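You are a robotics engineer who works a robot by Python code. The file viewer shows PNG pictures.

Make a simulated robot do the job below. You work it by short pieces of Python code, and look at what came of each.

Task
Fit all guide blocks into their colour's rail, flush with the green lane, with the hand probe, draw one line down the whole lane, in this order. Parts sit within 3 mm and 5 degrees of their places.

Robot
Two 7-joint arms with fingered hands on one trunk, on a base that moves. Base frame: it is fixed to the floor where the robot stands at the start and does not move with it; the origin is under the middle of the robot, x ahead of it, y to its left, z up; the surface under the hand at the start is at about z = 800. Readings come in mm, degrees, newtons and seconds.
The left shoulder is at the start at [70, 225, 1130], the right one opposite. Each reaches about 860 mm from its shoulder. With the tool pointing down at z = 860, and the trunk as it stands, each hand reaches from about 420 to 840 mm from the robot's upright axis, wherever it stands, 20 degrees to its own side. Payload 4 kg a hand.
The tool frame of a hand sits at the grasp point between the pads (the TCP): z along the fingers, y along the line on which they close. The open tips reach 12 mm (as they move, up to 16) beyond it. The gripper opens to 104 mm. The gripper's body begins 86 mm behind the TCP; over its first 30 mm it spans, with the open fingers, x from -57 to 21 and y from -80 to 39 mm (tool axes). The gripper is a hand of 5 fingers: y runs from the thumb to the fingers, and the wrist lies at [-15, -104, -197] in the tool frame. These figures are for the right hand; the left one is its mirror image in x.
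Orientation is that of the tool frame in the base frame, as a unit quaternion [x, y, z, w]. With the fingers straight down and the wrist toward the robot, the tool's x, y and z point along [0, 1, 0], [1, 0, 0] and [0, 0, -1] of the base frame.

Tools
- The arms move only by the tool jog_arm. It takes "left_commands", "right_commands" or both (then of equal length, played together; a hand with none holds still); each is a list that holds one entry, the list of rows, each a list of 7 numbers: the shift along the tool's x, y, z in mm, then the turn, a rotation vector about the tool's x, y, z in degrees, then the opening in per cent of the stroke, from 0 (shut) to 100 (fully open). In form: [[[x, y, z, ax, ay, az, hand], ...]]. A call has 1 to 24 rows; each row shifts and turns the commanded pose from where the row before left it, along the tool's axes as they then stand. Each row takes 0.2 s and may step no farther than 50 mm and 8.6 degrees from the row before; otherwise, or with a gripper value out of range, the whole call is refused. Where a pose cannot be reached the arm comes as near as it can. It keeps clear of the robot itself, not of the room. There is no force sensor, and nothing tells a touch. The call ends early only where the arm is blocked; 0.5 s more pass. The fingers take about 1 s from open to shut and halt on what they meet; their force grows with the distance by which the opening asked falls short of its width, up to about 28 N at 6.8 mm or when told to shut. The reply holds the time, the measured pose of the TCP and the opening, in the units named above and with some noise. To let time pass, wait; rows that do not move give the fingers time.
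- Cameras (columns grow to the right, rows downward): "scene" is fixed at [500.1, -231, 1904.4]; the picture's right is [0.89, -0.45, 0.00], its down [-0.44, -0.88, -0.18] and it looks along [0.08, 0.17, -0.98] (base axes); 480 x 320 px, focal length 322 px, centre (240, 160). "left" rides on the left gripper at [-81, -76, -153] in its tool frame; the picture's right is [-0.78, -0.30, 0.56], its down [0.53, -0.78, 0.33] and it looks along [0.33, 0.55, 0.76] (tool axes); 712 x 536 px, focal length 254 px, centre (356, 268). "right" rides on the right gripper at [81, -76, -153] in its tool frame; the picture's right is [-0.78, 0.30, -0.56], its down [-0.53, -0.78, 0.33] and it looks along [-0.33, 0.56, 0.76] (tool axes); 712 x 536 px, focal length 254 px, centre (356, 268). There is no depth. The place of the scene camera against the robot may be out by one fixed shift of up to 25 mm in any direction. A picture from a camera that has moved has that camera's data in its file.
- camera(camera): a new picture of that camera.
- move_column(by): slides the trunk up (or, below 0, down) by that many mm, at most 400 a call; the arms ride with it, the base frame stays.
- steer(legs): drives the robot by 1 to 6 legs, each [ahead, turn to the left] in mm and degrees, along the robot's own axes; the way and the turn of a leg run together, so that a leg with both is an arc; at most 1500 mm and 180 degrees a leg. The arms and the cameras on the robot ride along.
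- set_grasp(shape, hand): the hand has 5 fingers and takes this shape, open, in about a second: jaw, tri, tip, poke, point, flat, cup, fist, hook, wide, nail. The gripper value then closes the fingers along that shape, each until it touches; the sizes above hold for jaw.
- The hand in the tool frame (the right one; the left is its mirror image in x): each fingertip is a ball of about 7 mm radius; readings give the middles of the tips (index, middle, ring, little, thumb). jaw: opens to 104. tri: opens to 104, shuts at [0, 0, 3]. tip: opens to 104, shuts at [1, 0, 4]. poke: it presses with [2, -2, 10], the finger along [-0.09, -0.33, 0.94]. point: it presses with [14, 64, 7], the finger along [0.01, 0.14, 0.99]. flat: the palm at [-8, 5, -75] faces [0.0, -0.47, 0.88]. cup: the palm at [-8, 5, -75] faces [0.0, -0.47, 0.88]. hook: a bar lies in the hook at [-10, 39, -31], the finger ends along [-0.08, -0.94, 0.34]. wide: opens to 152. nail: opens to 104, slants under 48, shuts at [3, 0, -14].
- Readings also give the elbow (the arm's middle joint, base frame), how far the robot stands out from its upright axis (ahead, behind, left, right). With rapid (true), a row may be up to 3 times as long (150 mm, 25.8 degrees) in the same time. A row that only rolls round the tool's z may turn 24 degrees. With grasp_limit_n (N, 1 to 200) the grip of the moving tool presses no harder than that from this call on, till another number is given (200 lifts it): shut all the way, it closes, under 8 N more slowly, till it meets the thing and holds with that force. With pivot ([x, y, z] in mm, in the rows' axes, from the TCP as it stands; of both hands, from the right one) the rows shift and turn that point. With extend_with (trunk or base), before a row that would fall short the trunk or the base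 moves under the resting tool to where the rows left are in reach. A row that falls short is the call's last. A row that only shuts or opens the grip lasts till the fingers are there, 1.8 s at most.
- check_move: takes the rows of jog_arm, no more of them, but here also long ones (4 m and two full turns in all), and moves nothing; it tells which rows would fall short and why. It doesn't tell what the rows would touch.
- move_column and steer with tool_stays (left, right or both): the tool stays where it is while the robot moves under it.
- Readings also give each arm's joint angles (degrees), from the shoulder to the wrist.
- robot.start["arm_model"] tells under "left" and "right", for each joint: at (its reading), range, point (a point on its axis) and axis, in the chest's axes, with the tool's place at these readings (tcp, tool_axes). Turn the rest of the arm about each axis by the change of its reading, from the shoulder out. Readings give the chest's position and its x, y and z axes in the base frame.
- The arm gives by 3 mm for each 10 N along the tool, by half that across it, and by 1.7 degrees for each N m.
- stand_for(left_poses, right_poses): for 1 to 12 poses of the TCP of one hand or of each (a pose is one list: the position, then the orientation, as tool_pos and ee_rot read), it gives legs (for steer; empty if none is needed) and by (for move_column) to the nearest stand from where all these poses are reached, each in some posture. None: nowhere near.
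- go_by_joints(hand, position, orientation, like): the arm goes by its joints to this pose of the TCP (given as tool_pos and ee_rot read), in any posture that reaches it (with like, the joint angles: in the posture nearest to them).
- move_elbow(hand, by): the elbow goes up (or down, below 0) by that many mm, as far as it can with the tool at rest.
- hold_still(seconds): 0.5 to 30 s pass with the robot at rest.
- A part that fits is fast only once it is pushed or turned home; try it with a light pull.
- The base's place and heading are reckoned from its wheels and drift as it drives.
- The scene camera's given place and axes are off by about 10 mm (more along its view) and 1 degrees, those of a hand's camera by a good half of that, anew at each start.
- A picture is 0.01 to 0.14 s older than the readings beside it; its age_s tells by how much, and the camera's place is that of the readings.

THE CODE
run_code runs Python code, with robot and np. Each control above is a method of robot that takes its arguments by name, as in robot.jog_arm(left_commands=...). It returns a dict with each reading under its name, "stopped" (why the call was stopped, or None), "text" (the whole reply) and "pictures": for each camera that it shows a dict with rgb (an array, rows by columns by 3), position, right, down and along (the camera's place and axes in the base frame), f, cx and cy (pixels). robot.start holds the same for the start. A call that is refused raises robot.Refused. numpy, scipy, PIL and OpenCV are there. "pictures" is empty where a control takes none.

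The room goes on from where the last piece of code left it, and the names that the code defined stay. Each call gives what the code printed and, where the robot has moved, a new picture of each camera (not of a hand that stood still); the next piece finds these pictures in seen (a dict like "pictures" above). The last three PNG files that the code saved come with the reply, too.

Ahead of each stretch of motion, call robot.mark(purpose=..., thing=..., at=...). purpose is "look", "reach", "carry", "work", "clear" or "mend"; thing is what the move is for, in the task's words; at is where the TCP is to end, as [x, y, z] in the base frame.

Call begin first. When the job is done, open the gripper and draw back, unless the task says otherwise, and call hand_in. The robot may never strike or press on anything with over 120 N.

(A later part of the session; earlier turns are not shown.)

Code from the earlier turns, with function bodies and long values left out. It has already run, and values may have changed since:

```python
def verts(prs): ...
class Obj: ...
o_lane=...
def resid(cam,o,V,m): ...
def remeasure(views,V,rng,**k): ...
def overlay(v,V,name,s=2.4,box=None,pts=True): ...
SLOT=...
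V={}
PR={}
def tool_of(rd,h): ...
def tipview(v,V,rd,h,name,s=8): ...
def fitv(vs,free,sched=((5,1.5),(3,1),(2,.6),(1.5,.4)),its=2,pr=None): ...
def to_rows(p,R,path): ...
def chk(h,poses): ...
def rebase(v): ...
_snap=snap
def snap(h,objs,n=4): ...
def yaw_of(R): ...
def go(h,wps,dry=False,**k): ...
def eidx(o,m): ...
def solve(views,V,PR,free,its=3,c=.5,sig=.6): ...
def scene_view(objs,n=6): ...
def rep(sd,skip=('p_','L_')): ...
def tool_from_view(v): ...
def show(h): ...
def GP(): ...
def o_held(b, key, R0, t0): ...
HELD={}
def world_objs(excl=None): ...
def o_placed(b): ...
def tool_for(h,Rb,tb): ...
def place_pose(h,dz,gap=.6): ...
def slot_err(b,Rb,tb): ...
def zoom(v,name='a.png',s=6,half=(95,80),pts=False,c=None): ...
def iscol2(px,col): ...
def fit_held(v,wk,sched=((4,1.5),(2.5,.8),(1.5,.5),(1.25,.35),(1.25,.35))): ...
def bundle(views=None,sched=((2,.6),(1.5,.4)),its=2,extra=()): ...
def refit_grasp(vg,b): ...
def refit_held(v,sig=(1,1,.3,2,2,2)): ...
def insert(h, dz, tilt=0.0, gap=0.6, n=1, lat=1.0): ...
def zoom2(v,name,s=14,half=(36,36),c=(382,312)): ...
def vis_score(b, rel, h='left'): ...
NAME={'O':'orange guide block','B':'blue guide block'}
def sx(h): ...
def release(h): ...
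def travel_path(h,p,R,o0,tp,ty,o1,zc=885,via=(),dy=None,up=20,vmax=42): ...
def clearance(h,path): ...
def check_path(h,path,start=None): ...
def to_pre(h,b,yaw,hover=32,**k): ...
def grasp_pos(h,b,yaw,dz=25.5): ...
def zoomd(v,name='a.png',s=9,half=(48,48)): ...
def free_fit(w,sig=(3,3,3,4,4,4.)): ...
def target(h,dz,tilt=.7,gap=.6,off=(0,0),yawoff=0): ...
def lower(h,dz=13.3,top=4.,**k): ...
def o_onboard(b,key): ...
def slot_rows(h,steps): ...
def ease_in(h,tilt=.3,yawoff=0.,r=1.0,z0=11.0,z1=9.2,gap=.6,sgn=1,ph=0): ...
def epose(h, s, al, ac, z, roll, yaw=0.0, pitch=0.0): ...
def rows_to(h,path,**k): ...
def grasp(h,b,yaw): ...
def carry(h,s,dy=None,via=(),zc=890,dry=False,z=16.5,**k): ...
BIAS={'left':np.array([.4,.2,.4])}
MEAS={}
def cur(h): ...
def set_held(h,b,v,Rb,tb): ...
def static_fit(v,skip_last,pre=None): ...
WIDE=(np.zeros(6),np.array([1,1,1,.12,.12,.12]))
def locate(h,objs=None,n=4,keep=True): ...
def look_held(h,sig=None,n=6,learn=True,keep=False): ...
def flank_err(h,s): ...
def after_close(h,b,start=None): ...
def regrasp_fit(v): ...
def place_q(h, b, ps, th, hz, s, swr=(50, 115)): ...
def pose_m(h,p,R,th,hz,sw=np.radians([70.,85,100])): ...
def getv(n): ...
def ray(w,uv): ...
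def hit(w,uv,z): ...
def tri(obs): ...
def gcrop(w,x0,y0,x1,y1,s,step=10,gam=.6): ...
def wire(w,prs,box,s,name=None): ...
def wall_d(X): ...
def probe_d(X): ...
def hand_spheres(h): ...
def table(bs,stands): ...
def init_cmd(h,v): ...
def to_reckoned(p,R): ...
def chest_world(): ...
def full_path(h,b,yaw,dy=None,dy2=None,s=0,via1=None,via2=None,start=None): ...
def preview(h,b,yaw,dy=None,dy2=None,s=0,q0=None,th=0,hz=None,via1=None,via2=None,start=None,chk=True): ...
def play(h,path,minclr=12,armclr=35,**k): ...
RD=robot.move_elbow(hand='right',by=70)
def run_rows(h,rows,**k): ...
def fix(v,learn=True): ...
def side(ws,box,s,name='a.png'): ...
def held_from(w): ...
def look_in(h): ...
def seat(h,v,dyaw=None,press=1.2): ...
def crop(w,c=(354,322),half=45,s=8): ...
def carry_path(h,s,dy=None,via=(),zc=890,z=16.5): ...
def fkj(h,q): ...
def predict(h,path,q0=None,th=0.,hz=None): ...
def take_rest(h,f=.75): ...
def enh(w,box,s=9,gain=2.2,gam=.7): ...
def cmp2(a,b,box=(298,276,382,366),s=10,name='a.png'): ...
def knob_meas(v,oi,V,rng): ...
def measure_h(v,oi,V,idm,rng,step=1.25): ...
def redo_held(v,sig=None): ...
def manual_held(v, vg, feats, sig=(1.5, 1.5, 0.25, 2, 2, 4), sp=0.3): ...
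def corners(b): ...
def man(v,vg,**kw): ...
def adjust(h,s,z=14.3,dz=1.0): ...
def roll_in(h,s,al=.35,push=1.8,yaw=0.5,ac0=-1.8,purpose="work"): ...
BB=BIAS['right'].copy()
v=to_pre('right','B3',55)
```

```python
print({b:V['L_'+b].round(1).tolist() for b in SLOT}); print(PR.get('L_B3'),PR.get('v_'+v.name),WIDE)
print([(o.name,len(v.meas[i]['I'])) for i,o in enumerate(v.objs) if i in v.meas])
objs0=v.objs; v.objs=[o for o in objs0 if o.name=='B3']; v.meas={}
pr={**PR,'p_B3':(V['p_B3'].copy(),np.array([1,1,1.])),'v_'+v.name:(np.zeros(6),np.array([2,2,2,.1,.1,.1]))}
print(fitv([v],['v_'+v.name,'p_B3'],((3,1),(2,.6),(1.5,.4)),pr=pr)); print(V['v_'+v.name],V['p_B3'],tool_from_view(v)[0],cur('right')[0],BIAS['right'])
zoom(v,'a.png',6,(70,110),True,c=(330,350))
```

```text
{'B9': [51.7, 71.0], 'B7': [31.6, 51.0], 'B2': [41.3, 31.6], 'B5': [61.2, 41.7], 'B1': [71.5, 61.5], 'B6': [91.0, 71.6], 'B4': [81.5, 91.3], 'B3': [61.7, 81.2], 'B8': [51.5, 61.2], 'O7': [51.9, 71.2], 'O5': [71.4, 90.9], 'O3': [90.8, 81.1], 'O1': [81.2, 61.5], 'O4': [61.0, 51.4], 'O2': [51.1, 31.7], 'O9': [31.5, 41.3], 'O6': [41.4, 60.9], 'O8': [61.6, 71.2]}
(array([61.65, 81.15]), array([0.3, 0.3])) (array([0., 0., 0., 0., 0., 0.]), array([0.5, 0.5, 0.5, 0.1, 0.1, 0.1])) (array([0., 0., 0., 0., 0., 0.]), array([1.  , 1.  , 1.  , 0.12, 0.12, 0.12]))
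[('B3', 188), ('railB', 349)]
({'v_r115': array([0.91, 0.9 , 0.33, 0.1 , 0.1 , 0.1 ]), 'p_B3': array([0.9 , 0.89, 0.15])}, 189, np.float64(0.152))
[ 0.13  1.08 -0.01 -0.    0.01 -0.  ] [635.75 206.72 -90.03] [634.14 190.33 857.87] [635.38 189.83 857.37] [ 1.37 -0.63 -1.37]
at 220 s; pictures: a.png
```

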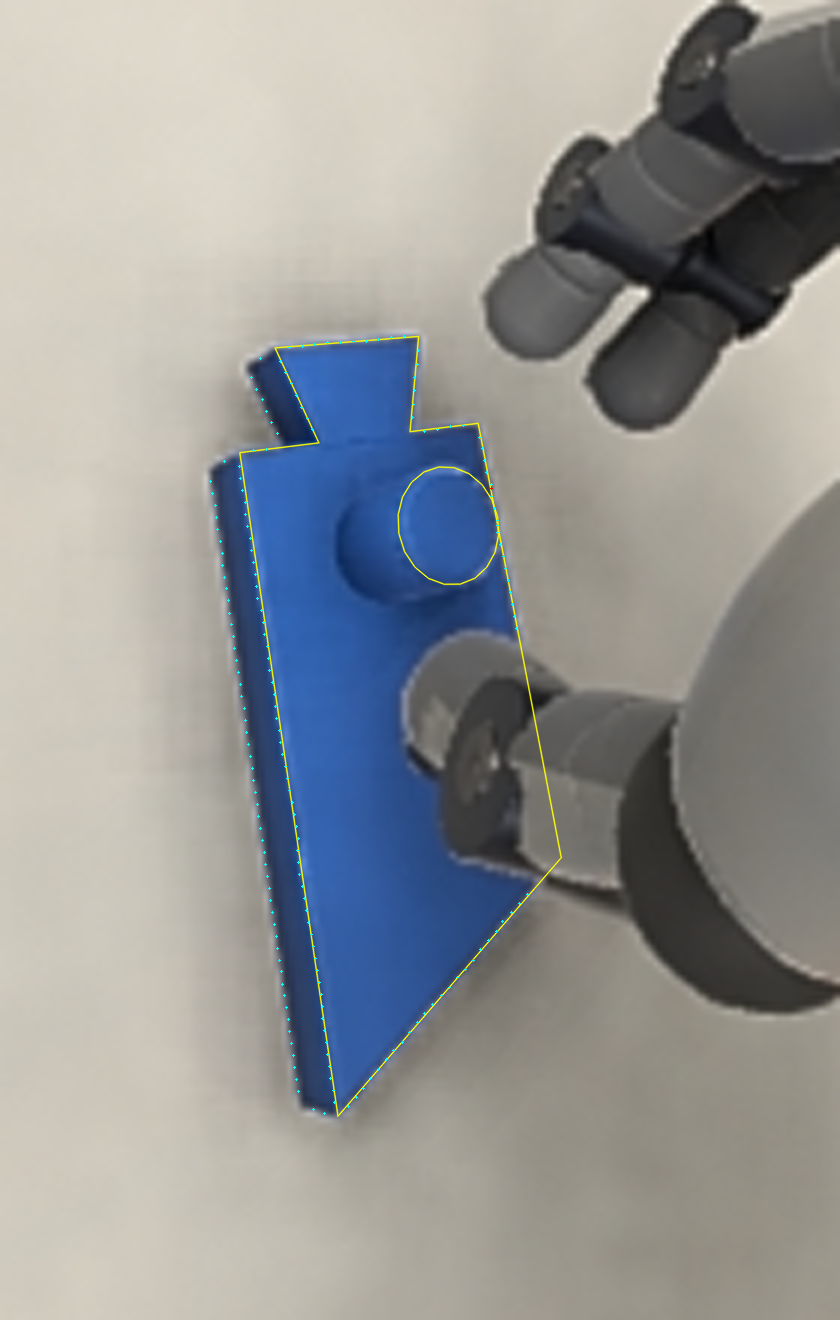

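```python
MEAS['right']=tool_from_view(v); take_rest('right',.7)
vg=grasp('right','B3',55); zoom(vg,'a.png',7,(80,80),True)
```

```text
rest [-1.24  0.5   0.49] bias [ 0.5  -0.28 -1.03]
t 222.4 right pos [635.9 188.1 826. ] yaw 54.5 gap 9.1 q [88, 44, -124, 86, 53, -25, 56] elb [ 528. -155. 1200.] chest z 1220.1
   tips [9.6, 8.8, 3.4] [-8.8, 10.8, 4.5] [1.5, -11.3, 2.2]
   fit 349 0.28 knob in tool [-1.38 -0.68  3.28] sd z 0.21
r117 (265, np.float64(0.13)) [ 1.13 -0.2  -0.02 -0.06 -0.09 -0.04] off [ 1.6   3.16 -0.75] [ 0.05 -0.32  0.03] shifted by [  5.05   0.48 -10.95]
at 222 s; pictures: scene, right, a.png
```

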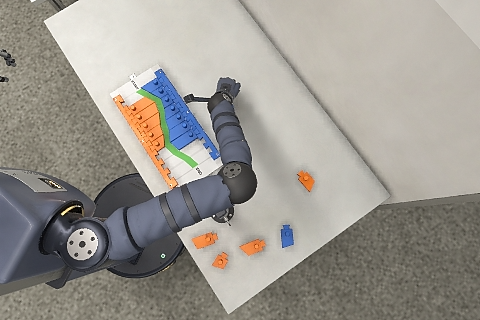

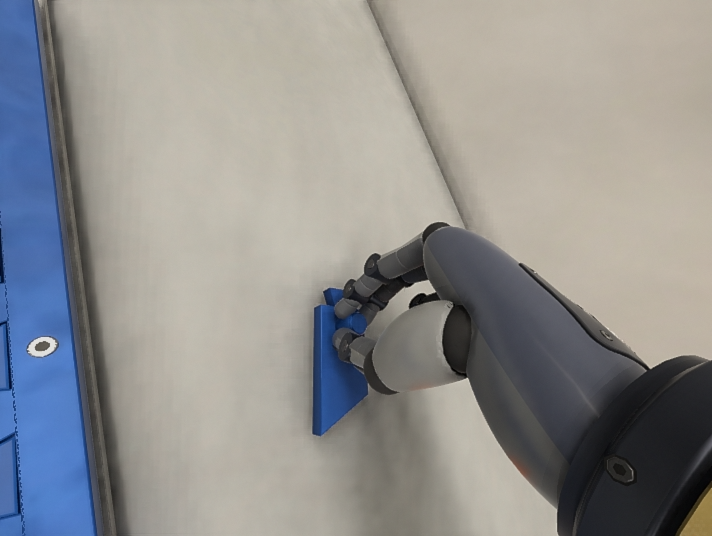

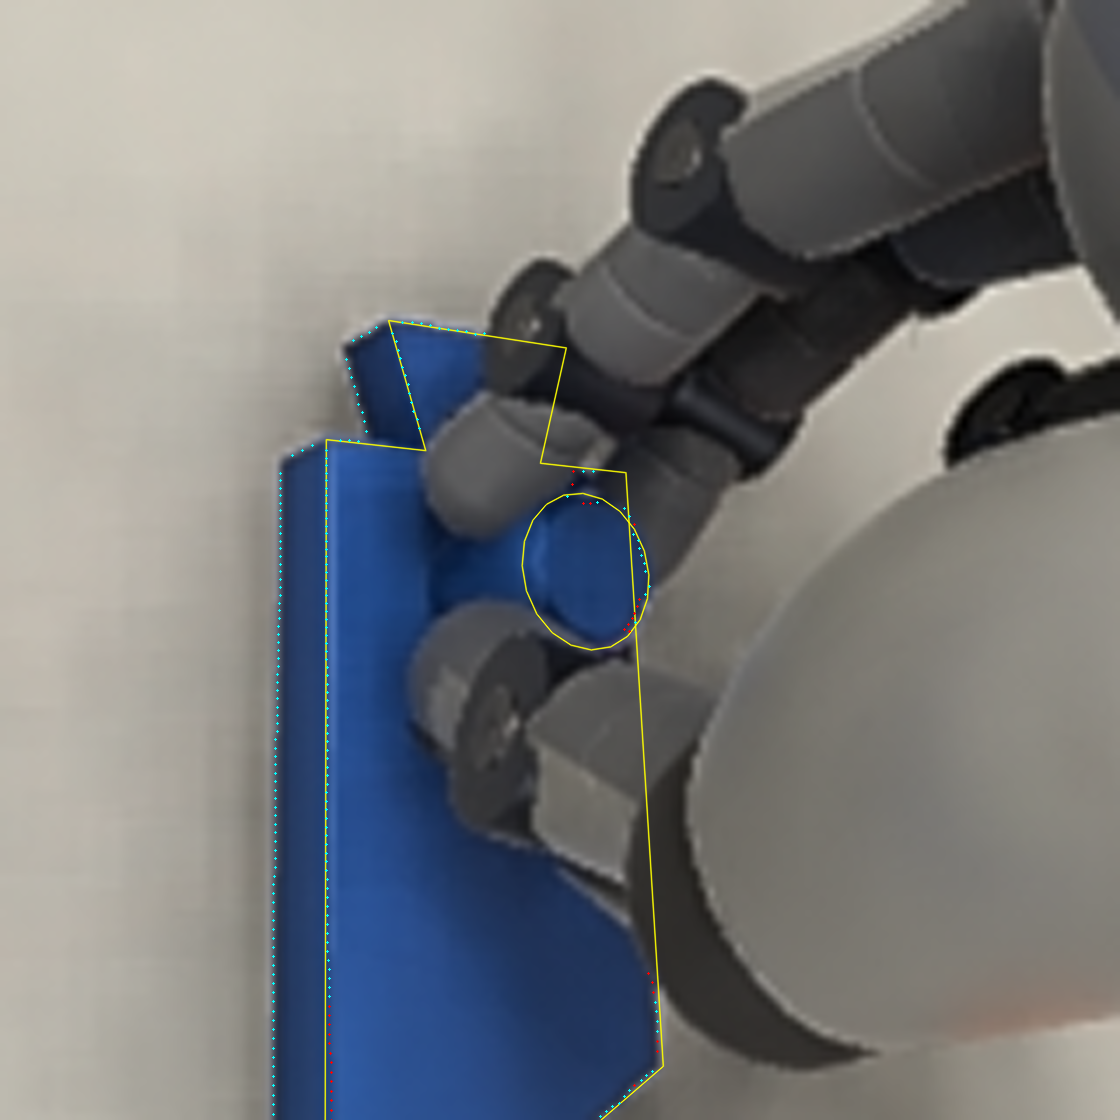

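```python
BIAS['right']=BB+[0,.6,0]
v=carry('right',-1,z=17.5); cmp2(vg,v,box=(296,276,392,446),s=6)
```

```text
13 rows, clearance probe/wall (166, 207) arm 144 forecast q [  81.   38. -116.  121.   48. -104.  143.]
t 225.5 right pos [472.1  79.8 855.3] yaw -16.0 gap 8.6 q [81, 38, -116, 121, 48, -104, 143] elb [ 522. -117. 1175.] chest z 1220.5
r118 (601, np.float64(0.53)) [-0.15 -1.72  1.38  0.45  0.12 -0.12] off [ 1.   -0.36  2.94] [0.22 0.   0.15]
   held 325 0.29 moved in hand [-0.56 -0.27 -0.35  2.91  0.11  4.57] sd [0.11 0.16 0.19 0.24 0.28 0.2 ]
   vs slot: along -0.22 across -0.50 up 21.27 | roll 3.88 pitch 0.61 yaw 4.69
   low flank: along 0.58 toward low side 1.02 height 20.67
at 225 s; pictures: scene, right, a.png
```

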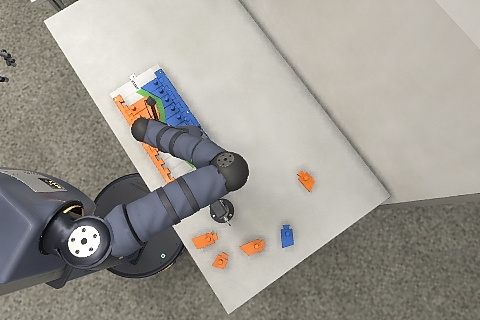

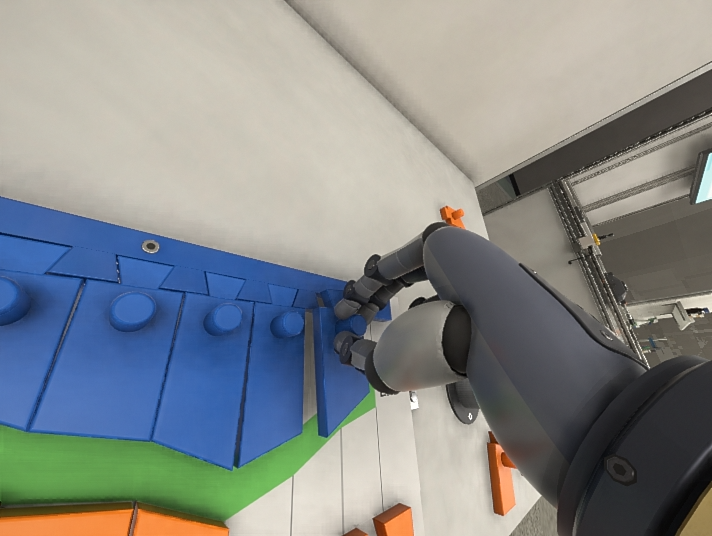

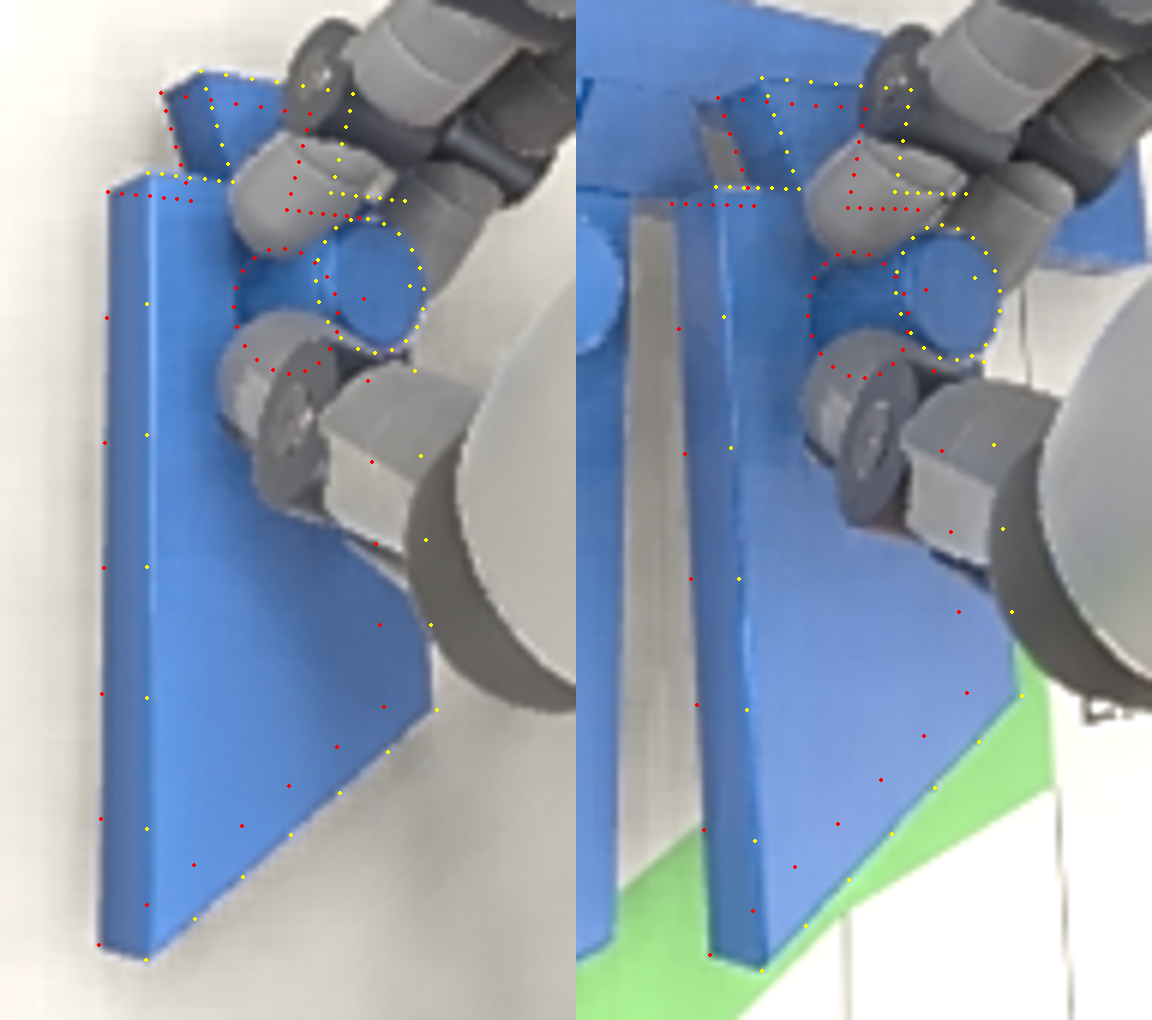

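```python
def static_q(v,prv=(2,2,2,.12,.12,.12)):
    key='v_'+v.name; held=v.objs[-1] if v.objs[-1].deps[0][:2] in('w_','w0') else None
    for rng,c in ((3,1),(2,.6),(1.5,.4),(1.5,.3)):
        remeasure([v],V,rng)
        if held is not None: v.meas.pop(len(v.objs)-1,None)
        qs=[o.deps[0] for oi,o in enumerate(v.objs) if o.deps[0][:2]=='q_' and oi in v.meas and len(v.meas[oi]['I'])>8]
        sd,n1,e1=solve([v],V,{**PR,key:(np.zeros(6),np.array(prv))},[key]+qs,2,c)
    print(v.name,n1,round(e1,2),V[key].round(2),'sd',sd[key].round(2),{q:V[q].round(1).tolist() for q in qs})
    print([(o.name,len(v.meas[i]['I']),round(float(np.median(resid(v.cam(V),o,V,v.meas[i]))),2)) for i,o in enumerate(v.objs) if i in v.meas])
static_q(v); overlay(v,V,'a.png',2.6,(0,180,560,536))
```

```text
r118 720 0.25 [-0.5  -1.75 -0.43  0.12  0.03 -0.08] sd [0.24 0.3  0.29 0.06 0.04 0.04] {'q_B5': [0.1, -0.5, 0.6], 'q_B1': [-0.1, 0.0, -0.1], 'q_B6': [0.2, 0.3, -1.1], 'q_B4': [-0.5, -0.3, 0.3], 'q_O4': [-0.4, 0.1, 0.5], 'q_O2': [-0.2, -0.3, 0.6]}
[('B5', 83, 0.21), ('B1', 59, 0.03), ('B6', 124, 0.04), ('B4', 182, 0.09), ('O4', 84, -0.13), ('O2', 49, -0.12), ('O6', 35, -0.01), ('O8', 104, -0.13)]
at 225 s; pictures: a.png
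```

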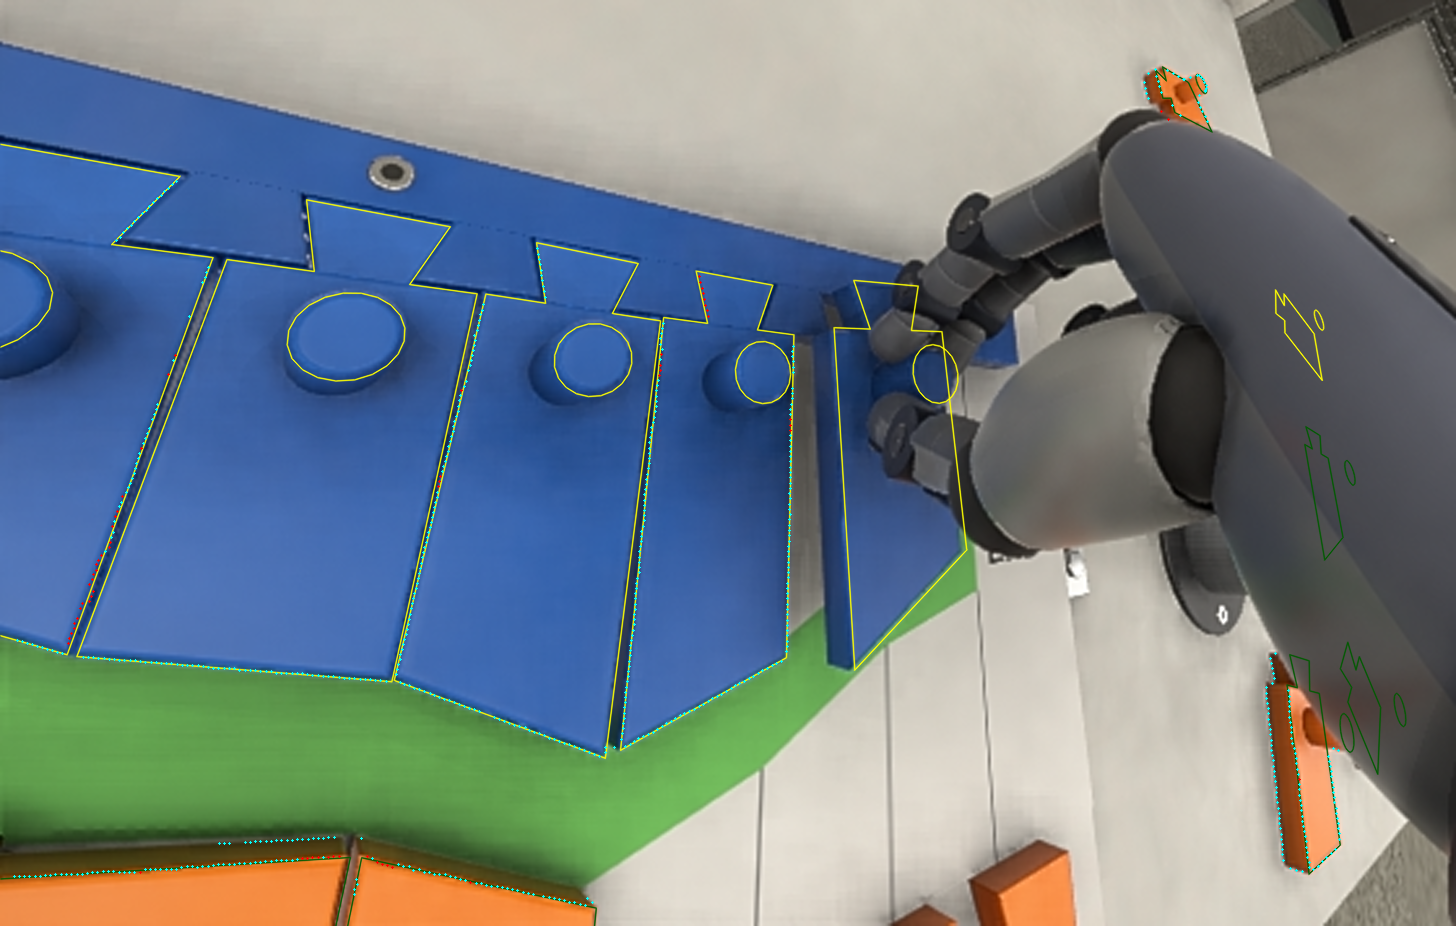

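```python
print([o.name for o in v.objs]); print([o.name for o in world_objs()]); print([o.name for o in vg.objs])
```

```text
['B9', 'B7', 'B2', 'B5', 'B1', 'B6', 'B4', 'B8', 'O7', 'O5', 'O3', 'O1', 'O4', 'O2', 'O9', 'O6', 'O8', 'railB', 'railO', 'lane', 'B3']
['B9', 'B7', 'B2', 'B5', 'B1', 'B6', 'B4', 'B8', 'O7', 'O5', 'O3', 'O1', 'O4', 'O2', 'O9', 'O6', 'O8', 'railB', 'railO', 'lane']
['B9', 'B7', 'B2', 'B5', 'B1', 'B6', 'B4', 'B8', 'O7', 'O5', 'O3', 'O1', 'O4', 'O2', 'O9', 'O6', 'O8', 'railB', 'railO', 'lane', 'B3']
at 225 s; pictures: none, as the robot has not moved
```

```python
def clip_poly(poly,n,c):
    out=[]; s=poly@n+c
    for i in range(len(poly)):
        j=(i+1)%len(poly)
        if s[i]>=0: out.append(poly[i])
        if (s[i]>=0)!=(s[j]>=0): out.append(poly[i]+(poly[j]-poly[i])*s[i]/(s[i]-s[j]))
    return np.array(out)
def clipped(o,cam,dmin=30):
    prs,R,t=o.fn(V); X=verts(prs)@R.T+t; dd=(X-cam[1])@cam[0][:,2]
    if dd.min()>=dmin or dd.max()<dmin+20 or len(prs)>1: return o
    a=cam[0][:,2]@R; n=a[:2]; c=a[2]*prs[0][2]+(t-cam[1])@cam[0][:,2]-dmin
    def fn(V):
        prs,R,t=o.fn(V); return [(clip_poly(prs[0][0],n,c),prs[0][1],prs[0][2])],R,t
    return Obj(o.name,o.col,o.deps,fn)
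def clip_view(v):
    cam=v.cam(V); v.objs=[clipped(o,cam) if o.name in('railB','railO','lane') else o for o in v.objs]
def snap(h,objs,n=4):
    v=_snap(h,objs,n); rebase(v); clip_view(v)
    for i in range(min(len(objs),len(v.objs))): objs[i]=v.objs[i]
    return v
print(len(o_lane.fn(V)[0]))
clip_view(v); static_q(v); overlay(v,V,'a.png',2.6,(0,180,560,536))
```

```text
1
r118 1207 0.21 [-0.68 -2.09 -0.64  0.1  -0.01 -0.03] sd [0.05 0.14 0.08 0.02 0.04 0.02] {'q_B5': [0.2, -0.2, 0.4], 'q_B1': [0.1, -0.0, -0.0], 'q_B6': [0.4, 0.5, -1.0], 'q_B4': [-0.4, -0.2, 0.4], 'q_O4': [-0.5, 0.1, 0.6], 'q_O2': [-0.3, -0.6, 0.6]}
[('B5', 65, 0.01), ('B1', 59, 0.03), ('B6', 115, 0.03), ('B4', 173, 0.1), ('O4', 84, -0.15), ('O2', 50, -0.11), ('O6', 35, 0.03), ('O8', 104, -0.13), ('railB', 357, 0.14), ('railO', 58, 0.1), ('lane', 107, 0.08)]
at 225 s; pictures: a.png
```

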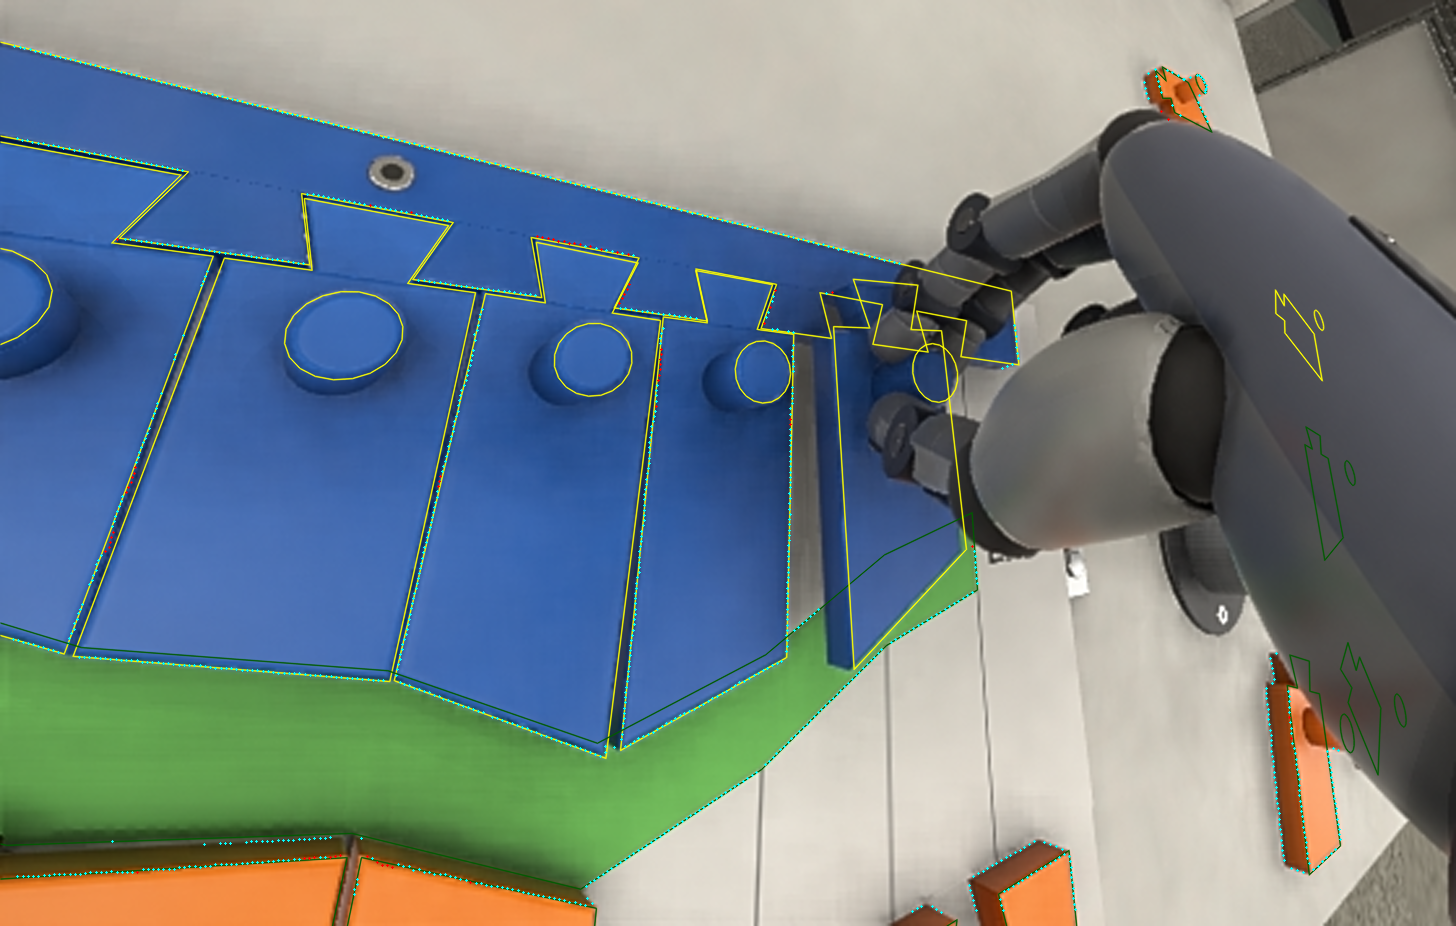

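```python
def static_fit(v,skip_last,pre=None):
    key='v_'+v.name
    for it,(rng,c) in enumerate(((6,2),(3,1),(2,.6),(1.5,.4))):
        if pre: pre()
        remeasure([v],V,rng)
        if skip_last: v.meas.pop(len(v.objs)-1,None)
        if not v.meas: return 0,0
        qs=[o.deps[0] for oi,o in enumerate(v.objs) if o.deps[0][:2]=='q_' and oi in v.meas and len(v.meas[oi]['I'])>20] if it>0 else []
        sd,n1,e1=solve([v],V,{**{q:(V[q].copy()*.7,np.array([.4,.4,1.])) for q in qs},key:(np.zeros(6),np.array([1.5,1.5,1.5,.12,.12,.12]))},[key]+qs,2,c)
    return n1,round(float(e1),2)
h='right'; BIAS[h]=BB+[0,.6,0]; MEAS[h]=tool_from_view(v); take_rest(h,.7)
v.err=refit_held(v,(1,1,.5,2,2,2)); flank_err(h,-1)
```

```text
rest [ 0.47 -0.74  0.92] bias [ 1.57 -0.67  0.68]
   held 339 0.3 moved in hand [ 0.13 -0.23 -0.34  0.18  0.39 -0.2 ] sd [0.11 0.15 0.19 0.24 0.29 0.2 ]
   vs slot: along 0.34 across 0.16 up 18.84 | roll 4.01 pitch 0.33 yaw 4.59
   low flank: along 1.13 toward low side 0.35 height 18.19
at 225 s; pictures: none, as the robot has not moved
```

```python
def adjust(h,s,z=14.5,yaw=0.):
    robot.mark(purpose="carry",thing=NAME[HELD[h][0][0]],at=place_pose(h,0)[0].tolist())
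    rows_to(h,[epose(h,s,.35,-1.6,z,7,yaw)]); v=look_held(h); flank_err(h,s); return v
v0=v; v=adjust('right',-1,z=14.5,yaw=1.); zoomd(v)
```

```text
t 226.2 right pos [471.2  81.3 851.7] yaw -19.3 gap 5.7 q [80, 35, -115, 117, 52, -107, 144] elb [ 518. -101. 1164.] chest z 1219.6
r119 (1051, 0.21) [ 0.14 -1.79 -0.3   0.    0.03 -0.04] off [-0.26  1.13  0.1 ] [-0.27  0.16  0.04]
   held 321 0.31 moved in hand [ 0.1   0.77 -0.71  3.8  -0.07  2.04] sd [0.11 0.15 0.17 0.23 0.25 0.21]
   vs slot: along 0.05 across -1.04 up 15.76 | roll 6.65 pitch 0.09 yaw 3.01
   low flank: along 0.56 toward low side 1.33 height 14.64
at 226 s; pictures: scene, right, a.png
```

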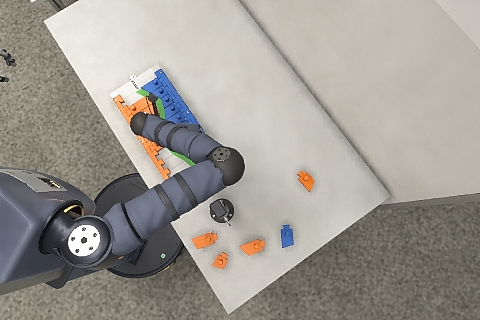

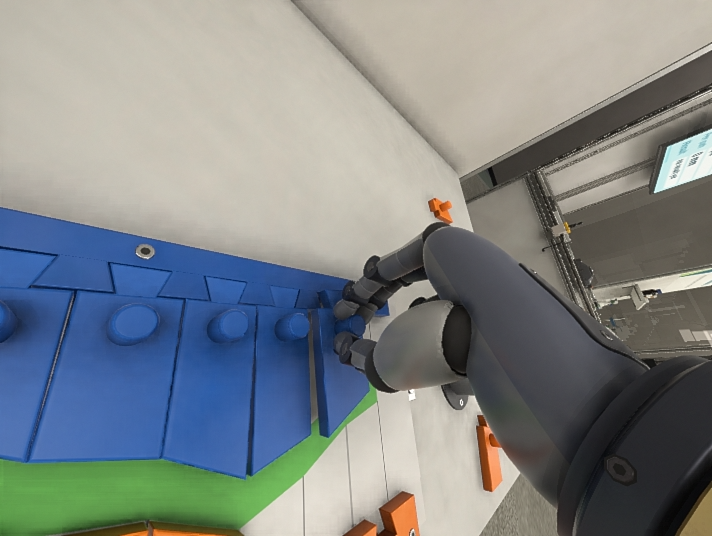

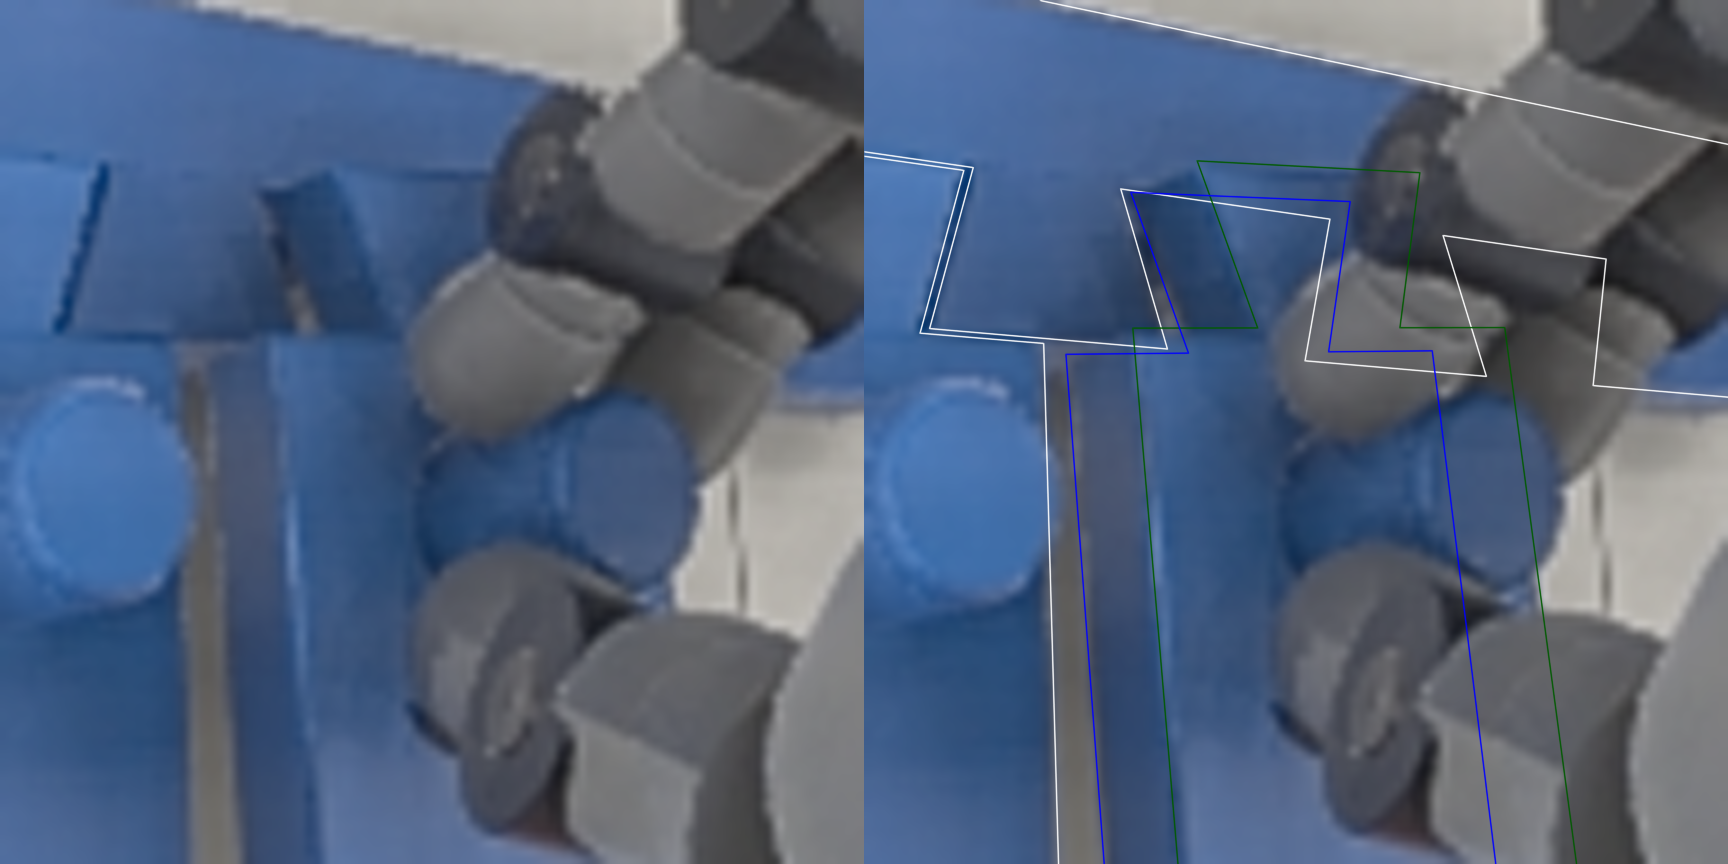

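```python
print(RD['right_fingertips'],RD['right_finger_gap'])
for i in range(2):
    v.err=refit_held(v,(2,2,2,3,3,3)); flank_err(h,-1); print('knob in tool',HELD[h][2]+HELD[h][1]@GP())
cmp2(vg,v,box=(296,276,392,446),s=6)
```

```text
[[9.0, 7.5, 4.2], [-7.7, 11.1, 4.7], [-25.0, -3.5, -66.3], [-35.9, -6.4, -70.8], [-1.1, -13.1, 3.1]] 5.7
   held 320 0.31 moved in hand [ 0.15 -0.76 -0.9   0.2   0.63 -0.47] sd [0.11 0.19 0.21 0.23 0.28 0.22]
   vs slot: along 0.24 across -0.24 up 14.69 | roll 6.34 pitch -0.53 yaw 2.57
   low flank: along 0.68 toward low side 0.49 height 13.55
knob in tool [-1.54 -0.88  4.87]
   held 319 0.3 moved in hand [ 0.01 -0.04 -0.04  0.01  0.04 -0.03] sd [0.11 0.19 0.21 0.23 0.28 0.22]
   vs slot: along 0.24 across -0.20 up 14.64 | roll 6.32 pitch -0.56 yaw 2.54
   low flank: along 0.68 toward low side 0.44 height 13.50
knob in tool [-1.56 -0.86  4.91]
at 226 s; pictures: a.png
```

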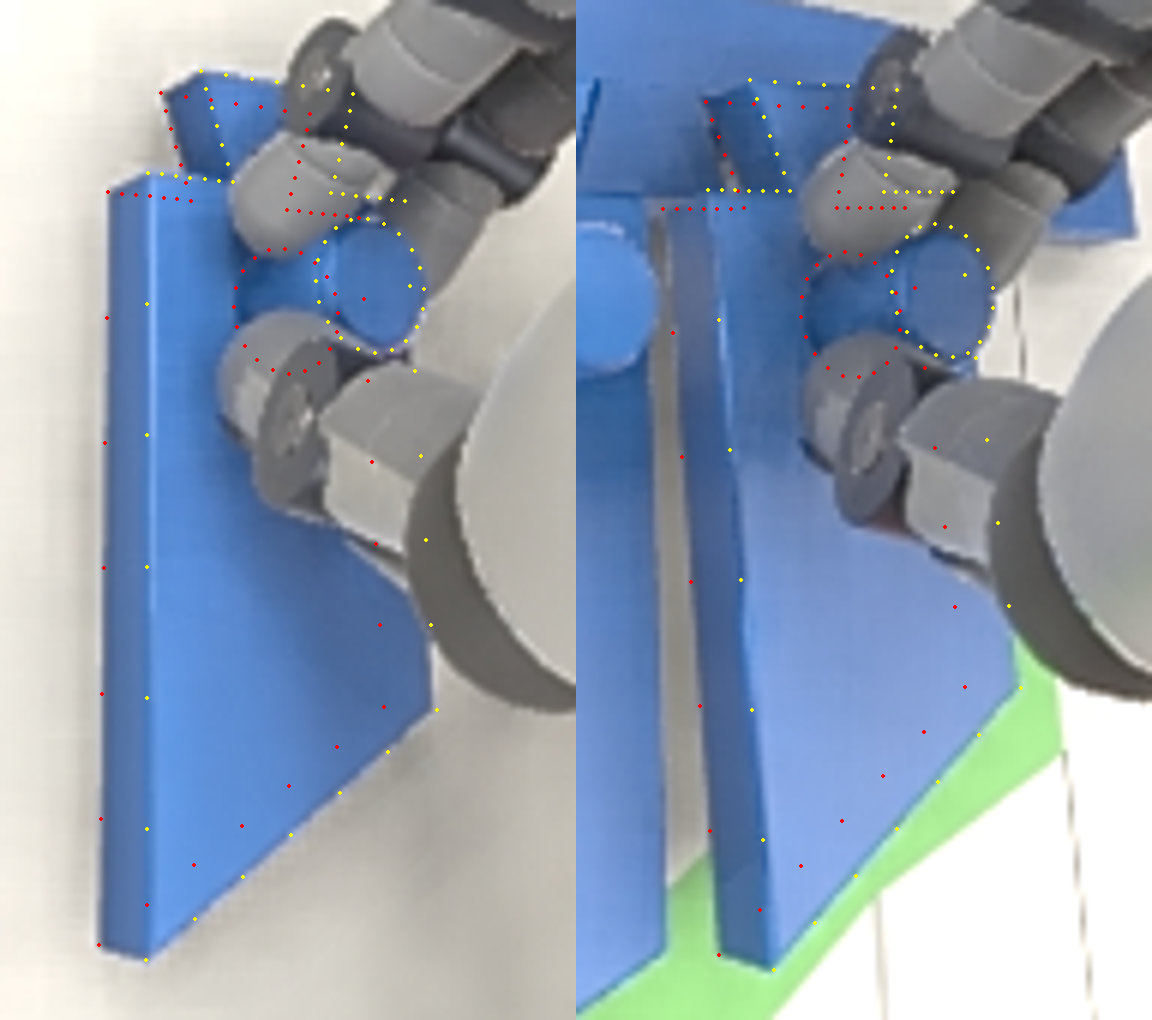

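```python
v=roll_in('right',-1,al=.2,yaw=.5); zoomd(v)
```

```text
t 228.1 right pos [471.5  77.5 843.3] yaw -22.3 gap 8.2 q [78, 39, -114, 120, 48, -104, 148] elb [ 516. -123. 1158.] chest z 1219.2
r120 (1031, 0.2) [-0.89 -1.27 -1.21  0.02 -0.04  0.03] off [-0.86 -1.03 -0.34] [-0.15 -0.31  0.07]
   held 229 0.25 moved in hand [-0.77  0.02 -0.25  1.21 -3.76 -0.99] sd [0.1  0.17 0.24 0.27 0.28 0.21]
   vs slot: along 0.37 across 0.68 up 6.08 | roll -0.48 pitch 4.18 yaw -0.93
at 228 s; pictures: scene, right, a.png
```

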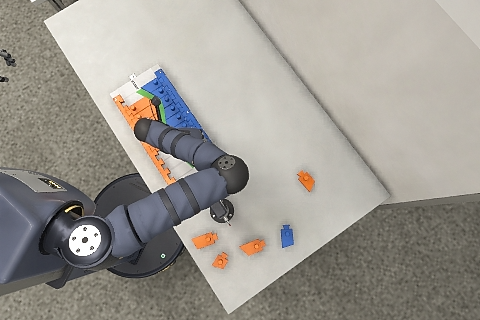

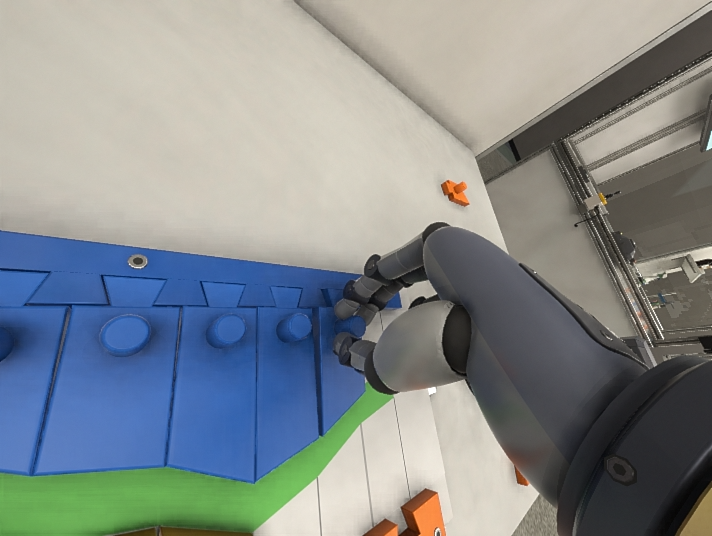

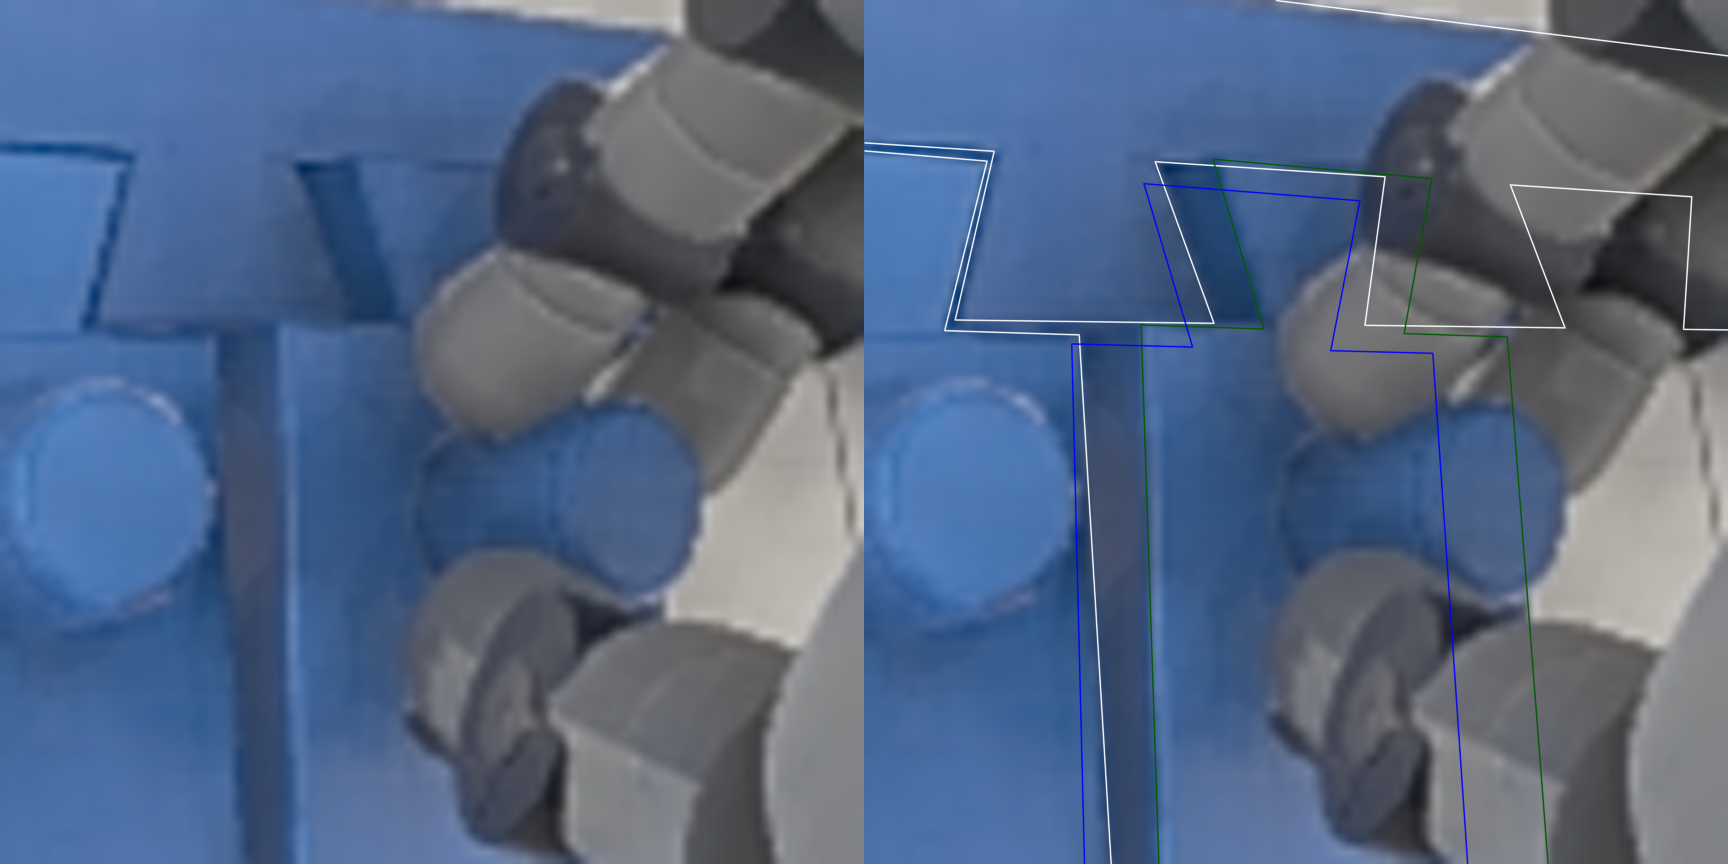

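```python
slot_rows(h,[(-.6,-.5,-2.4,.5),(0,0,-2.3),(0,0,-1.8)]); v=look_in(h); zoomd(v); BB=BIAS['right'].copy()
for yaw in (10,20,30,40,50):
    F,_=preview('right','B8',yaw,s=-1)
```

```text
t 229.2 right pos [471.1  78.4 835.9] yaw -21.6 gap 8.2 q [78, 39, -114, 119, 47, -103, 147] elb [ 519. -125. 1156.] chest z 1219.3
r121 (1000, 0.2) [ 1.22 -1.47 -0.05  0.09 -0.02 -0.05] off [-0.19 -1.01 -0.14] [-0.02 -0.07  0.08]
   held 55 0.39 moved in hand [ 0.67 -0.7  -0.01 -2.75 -1.78  0.  ] sd [0.2  0.34 0.38 0.62 1.73 1.55]
   vs slot: along -1.85 across 1.85 up 0.15 | roll 2.31 pitch 5.34 yaw -0.31
B8 pick 10 place -49 rel 123 rows 14 15 hand clr (22, 316) (25, 316) arm clr 69.0 74.0  every row is in reach
     q pick [  78.  114. -121.  101.   47.  -15.   52.] place [  80.   39. -114.  115.   65. -110.  169.] elbow [ 522. -120. 1165.] min margin [79. 27. 24.  6. 99.  5.  2.]
B8 pick 20 place -39 rel 133 rows 14 15 hand clr (23, 315) (24, 315) arm clr 69.0 80.0 UNREACHABLE right hand would fall short: row 17, 18, 19, 20, 21, 22, 23, 24 (row 17: joint 2, 5 at its end (1 is at the shoulder); short by 12.0 mm and 2.0 degrees; another posture of the arm reaches the last pos
     q pick [ 33. 108. -95.  98.  93.   7.  12.] place [nan nan nan nan nan nan nan] elbow [nan nan nan] min margin [33. 12. 23.  6.  3. 10. 25.]
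B8 pick 30 place -29 rel 143 rows 14 15 hand clr (22, 316) (23, 316) arm clr 69.0 75.0 UNREACHABLE every row is in reach
     q pick [  75.  112. -120.   94.  134.  -13.  -50.] place [nan nan nan nan nan nan nan] elbow [nan nan nan] min margin [26.  7. 23.  6.  3. 10. 25.]
B8 pick 40 place -19 rel 153 rows 14 15 hand clr (21, 312) (23, 312) arm clr 69.0 74.0  every row is in reach
     q pick [  95.  116. -128.   89.  125.  -27.  -56.] place [  80.   45. -117.  125.   45. -104.  145.] elbow [ 522. -155. 1170.] min margin [75. 28. 19.  4. 39. 10. 25.]
B8 pick 50 place -9 rel 163 rows 14 15 hand clr (21, 308) (21, 308) arm clr 69.0 74.0  every row is in reach
     q pick [  95.  114. -129.   84.  135.  -34.  -73.] place [  83.   47. -121.  128.   40.  -99.  137.] elbow [ 523. -167. 1181.] min margin [75. 29. 18.  4. 29. 10. 25.]
at 229 s; pictures: scene, right, a.png
```

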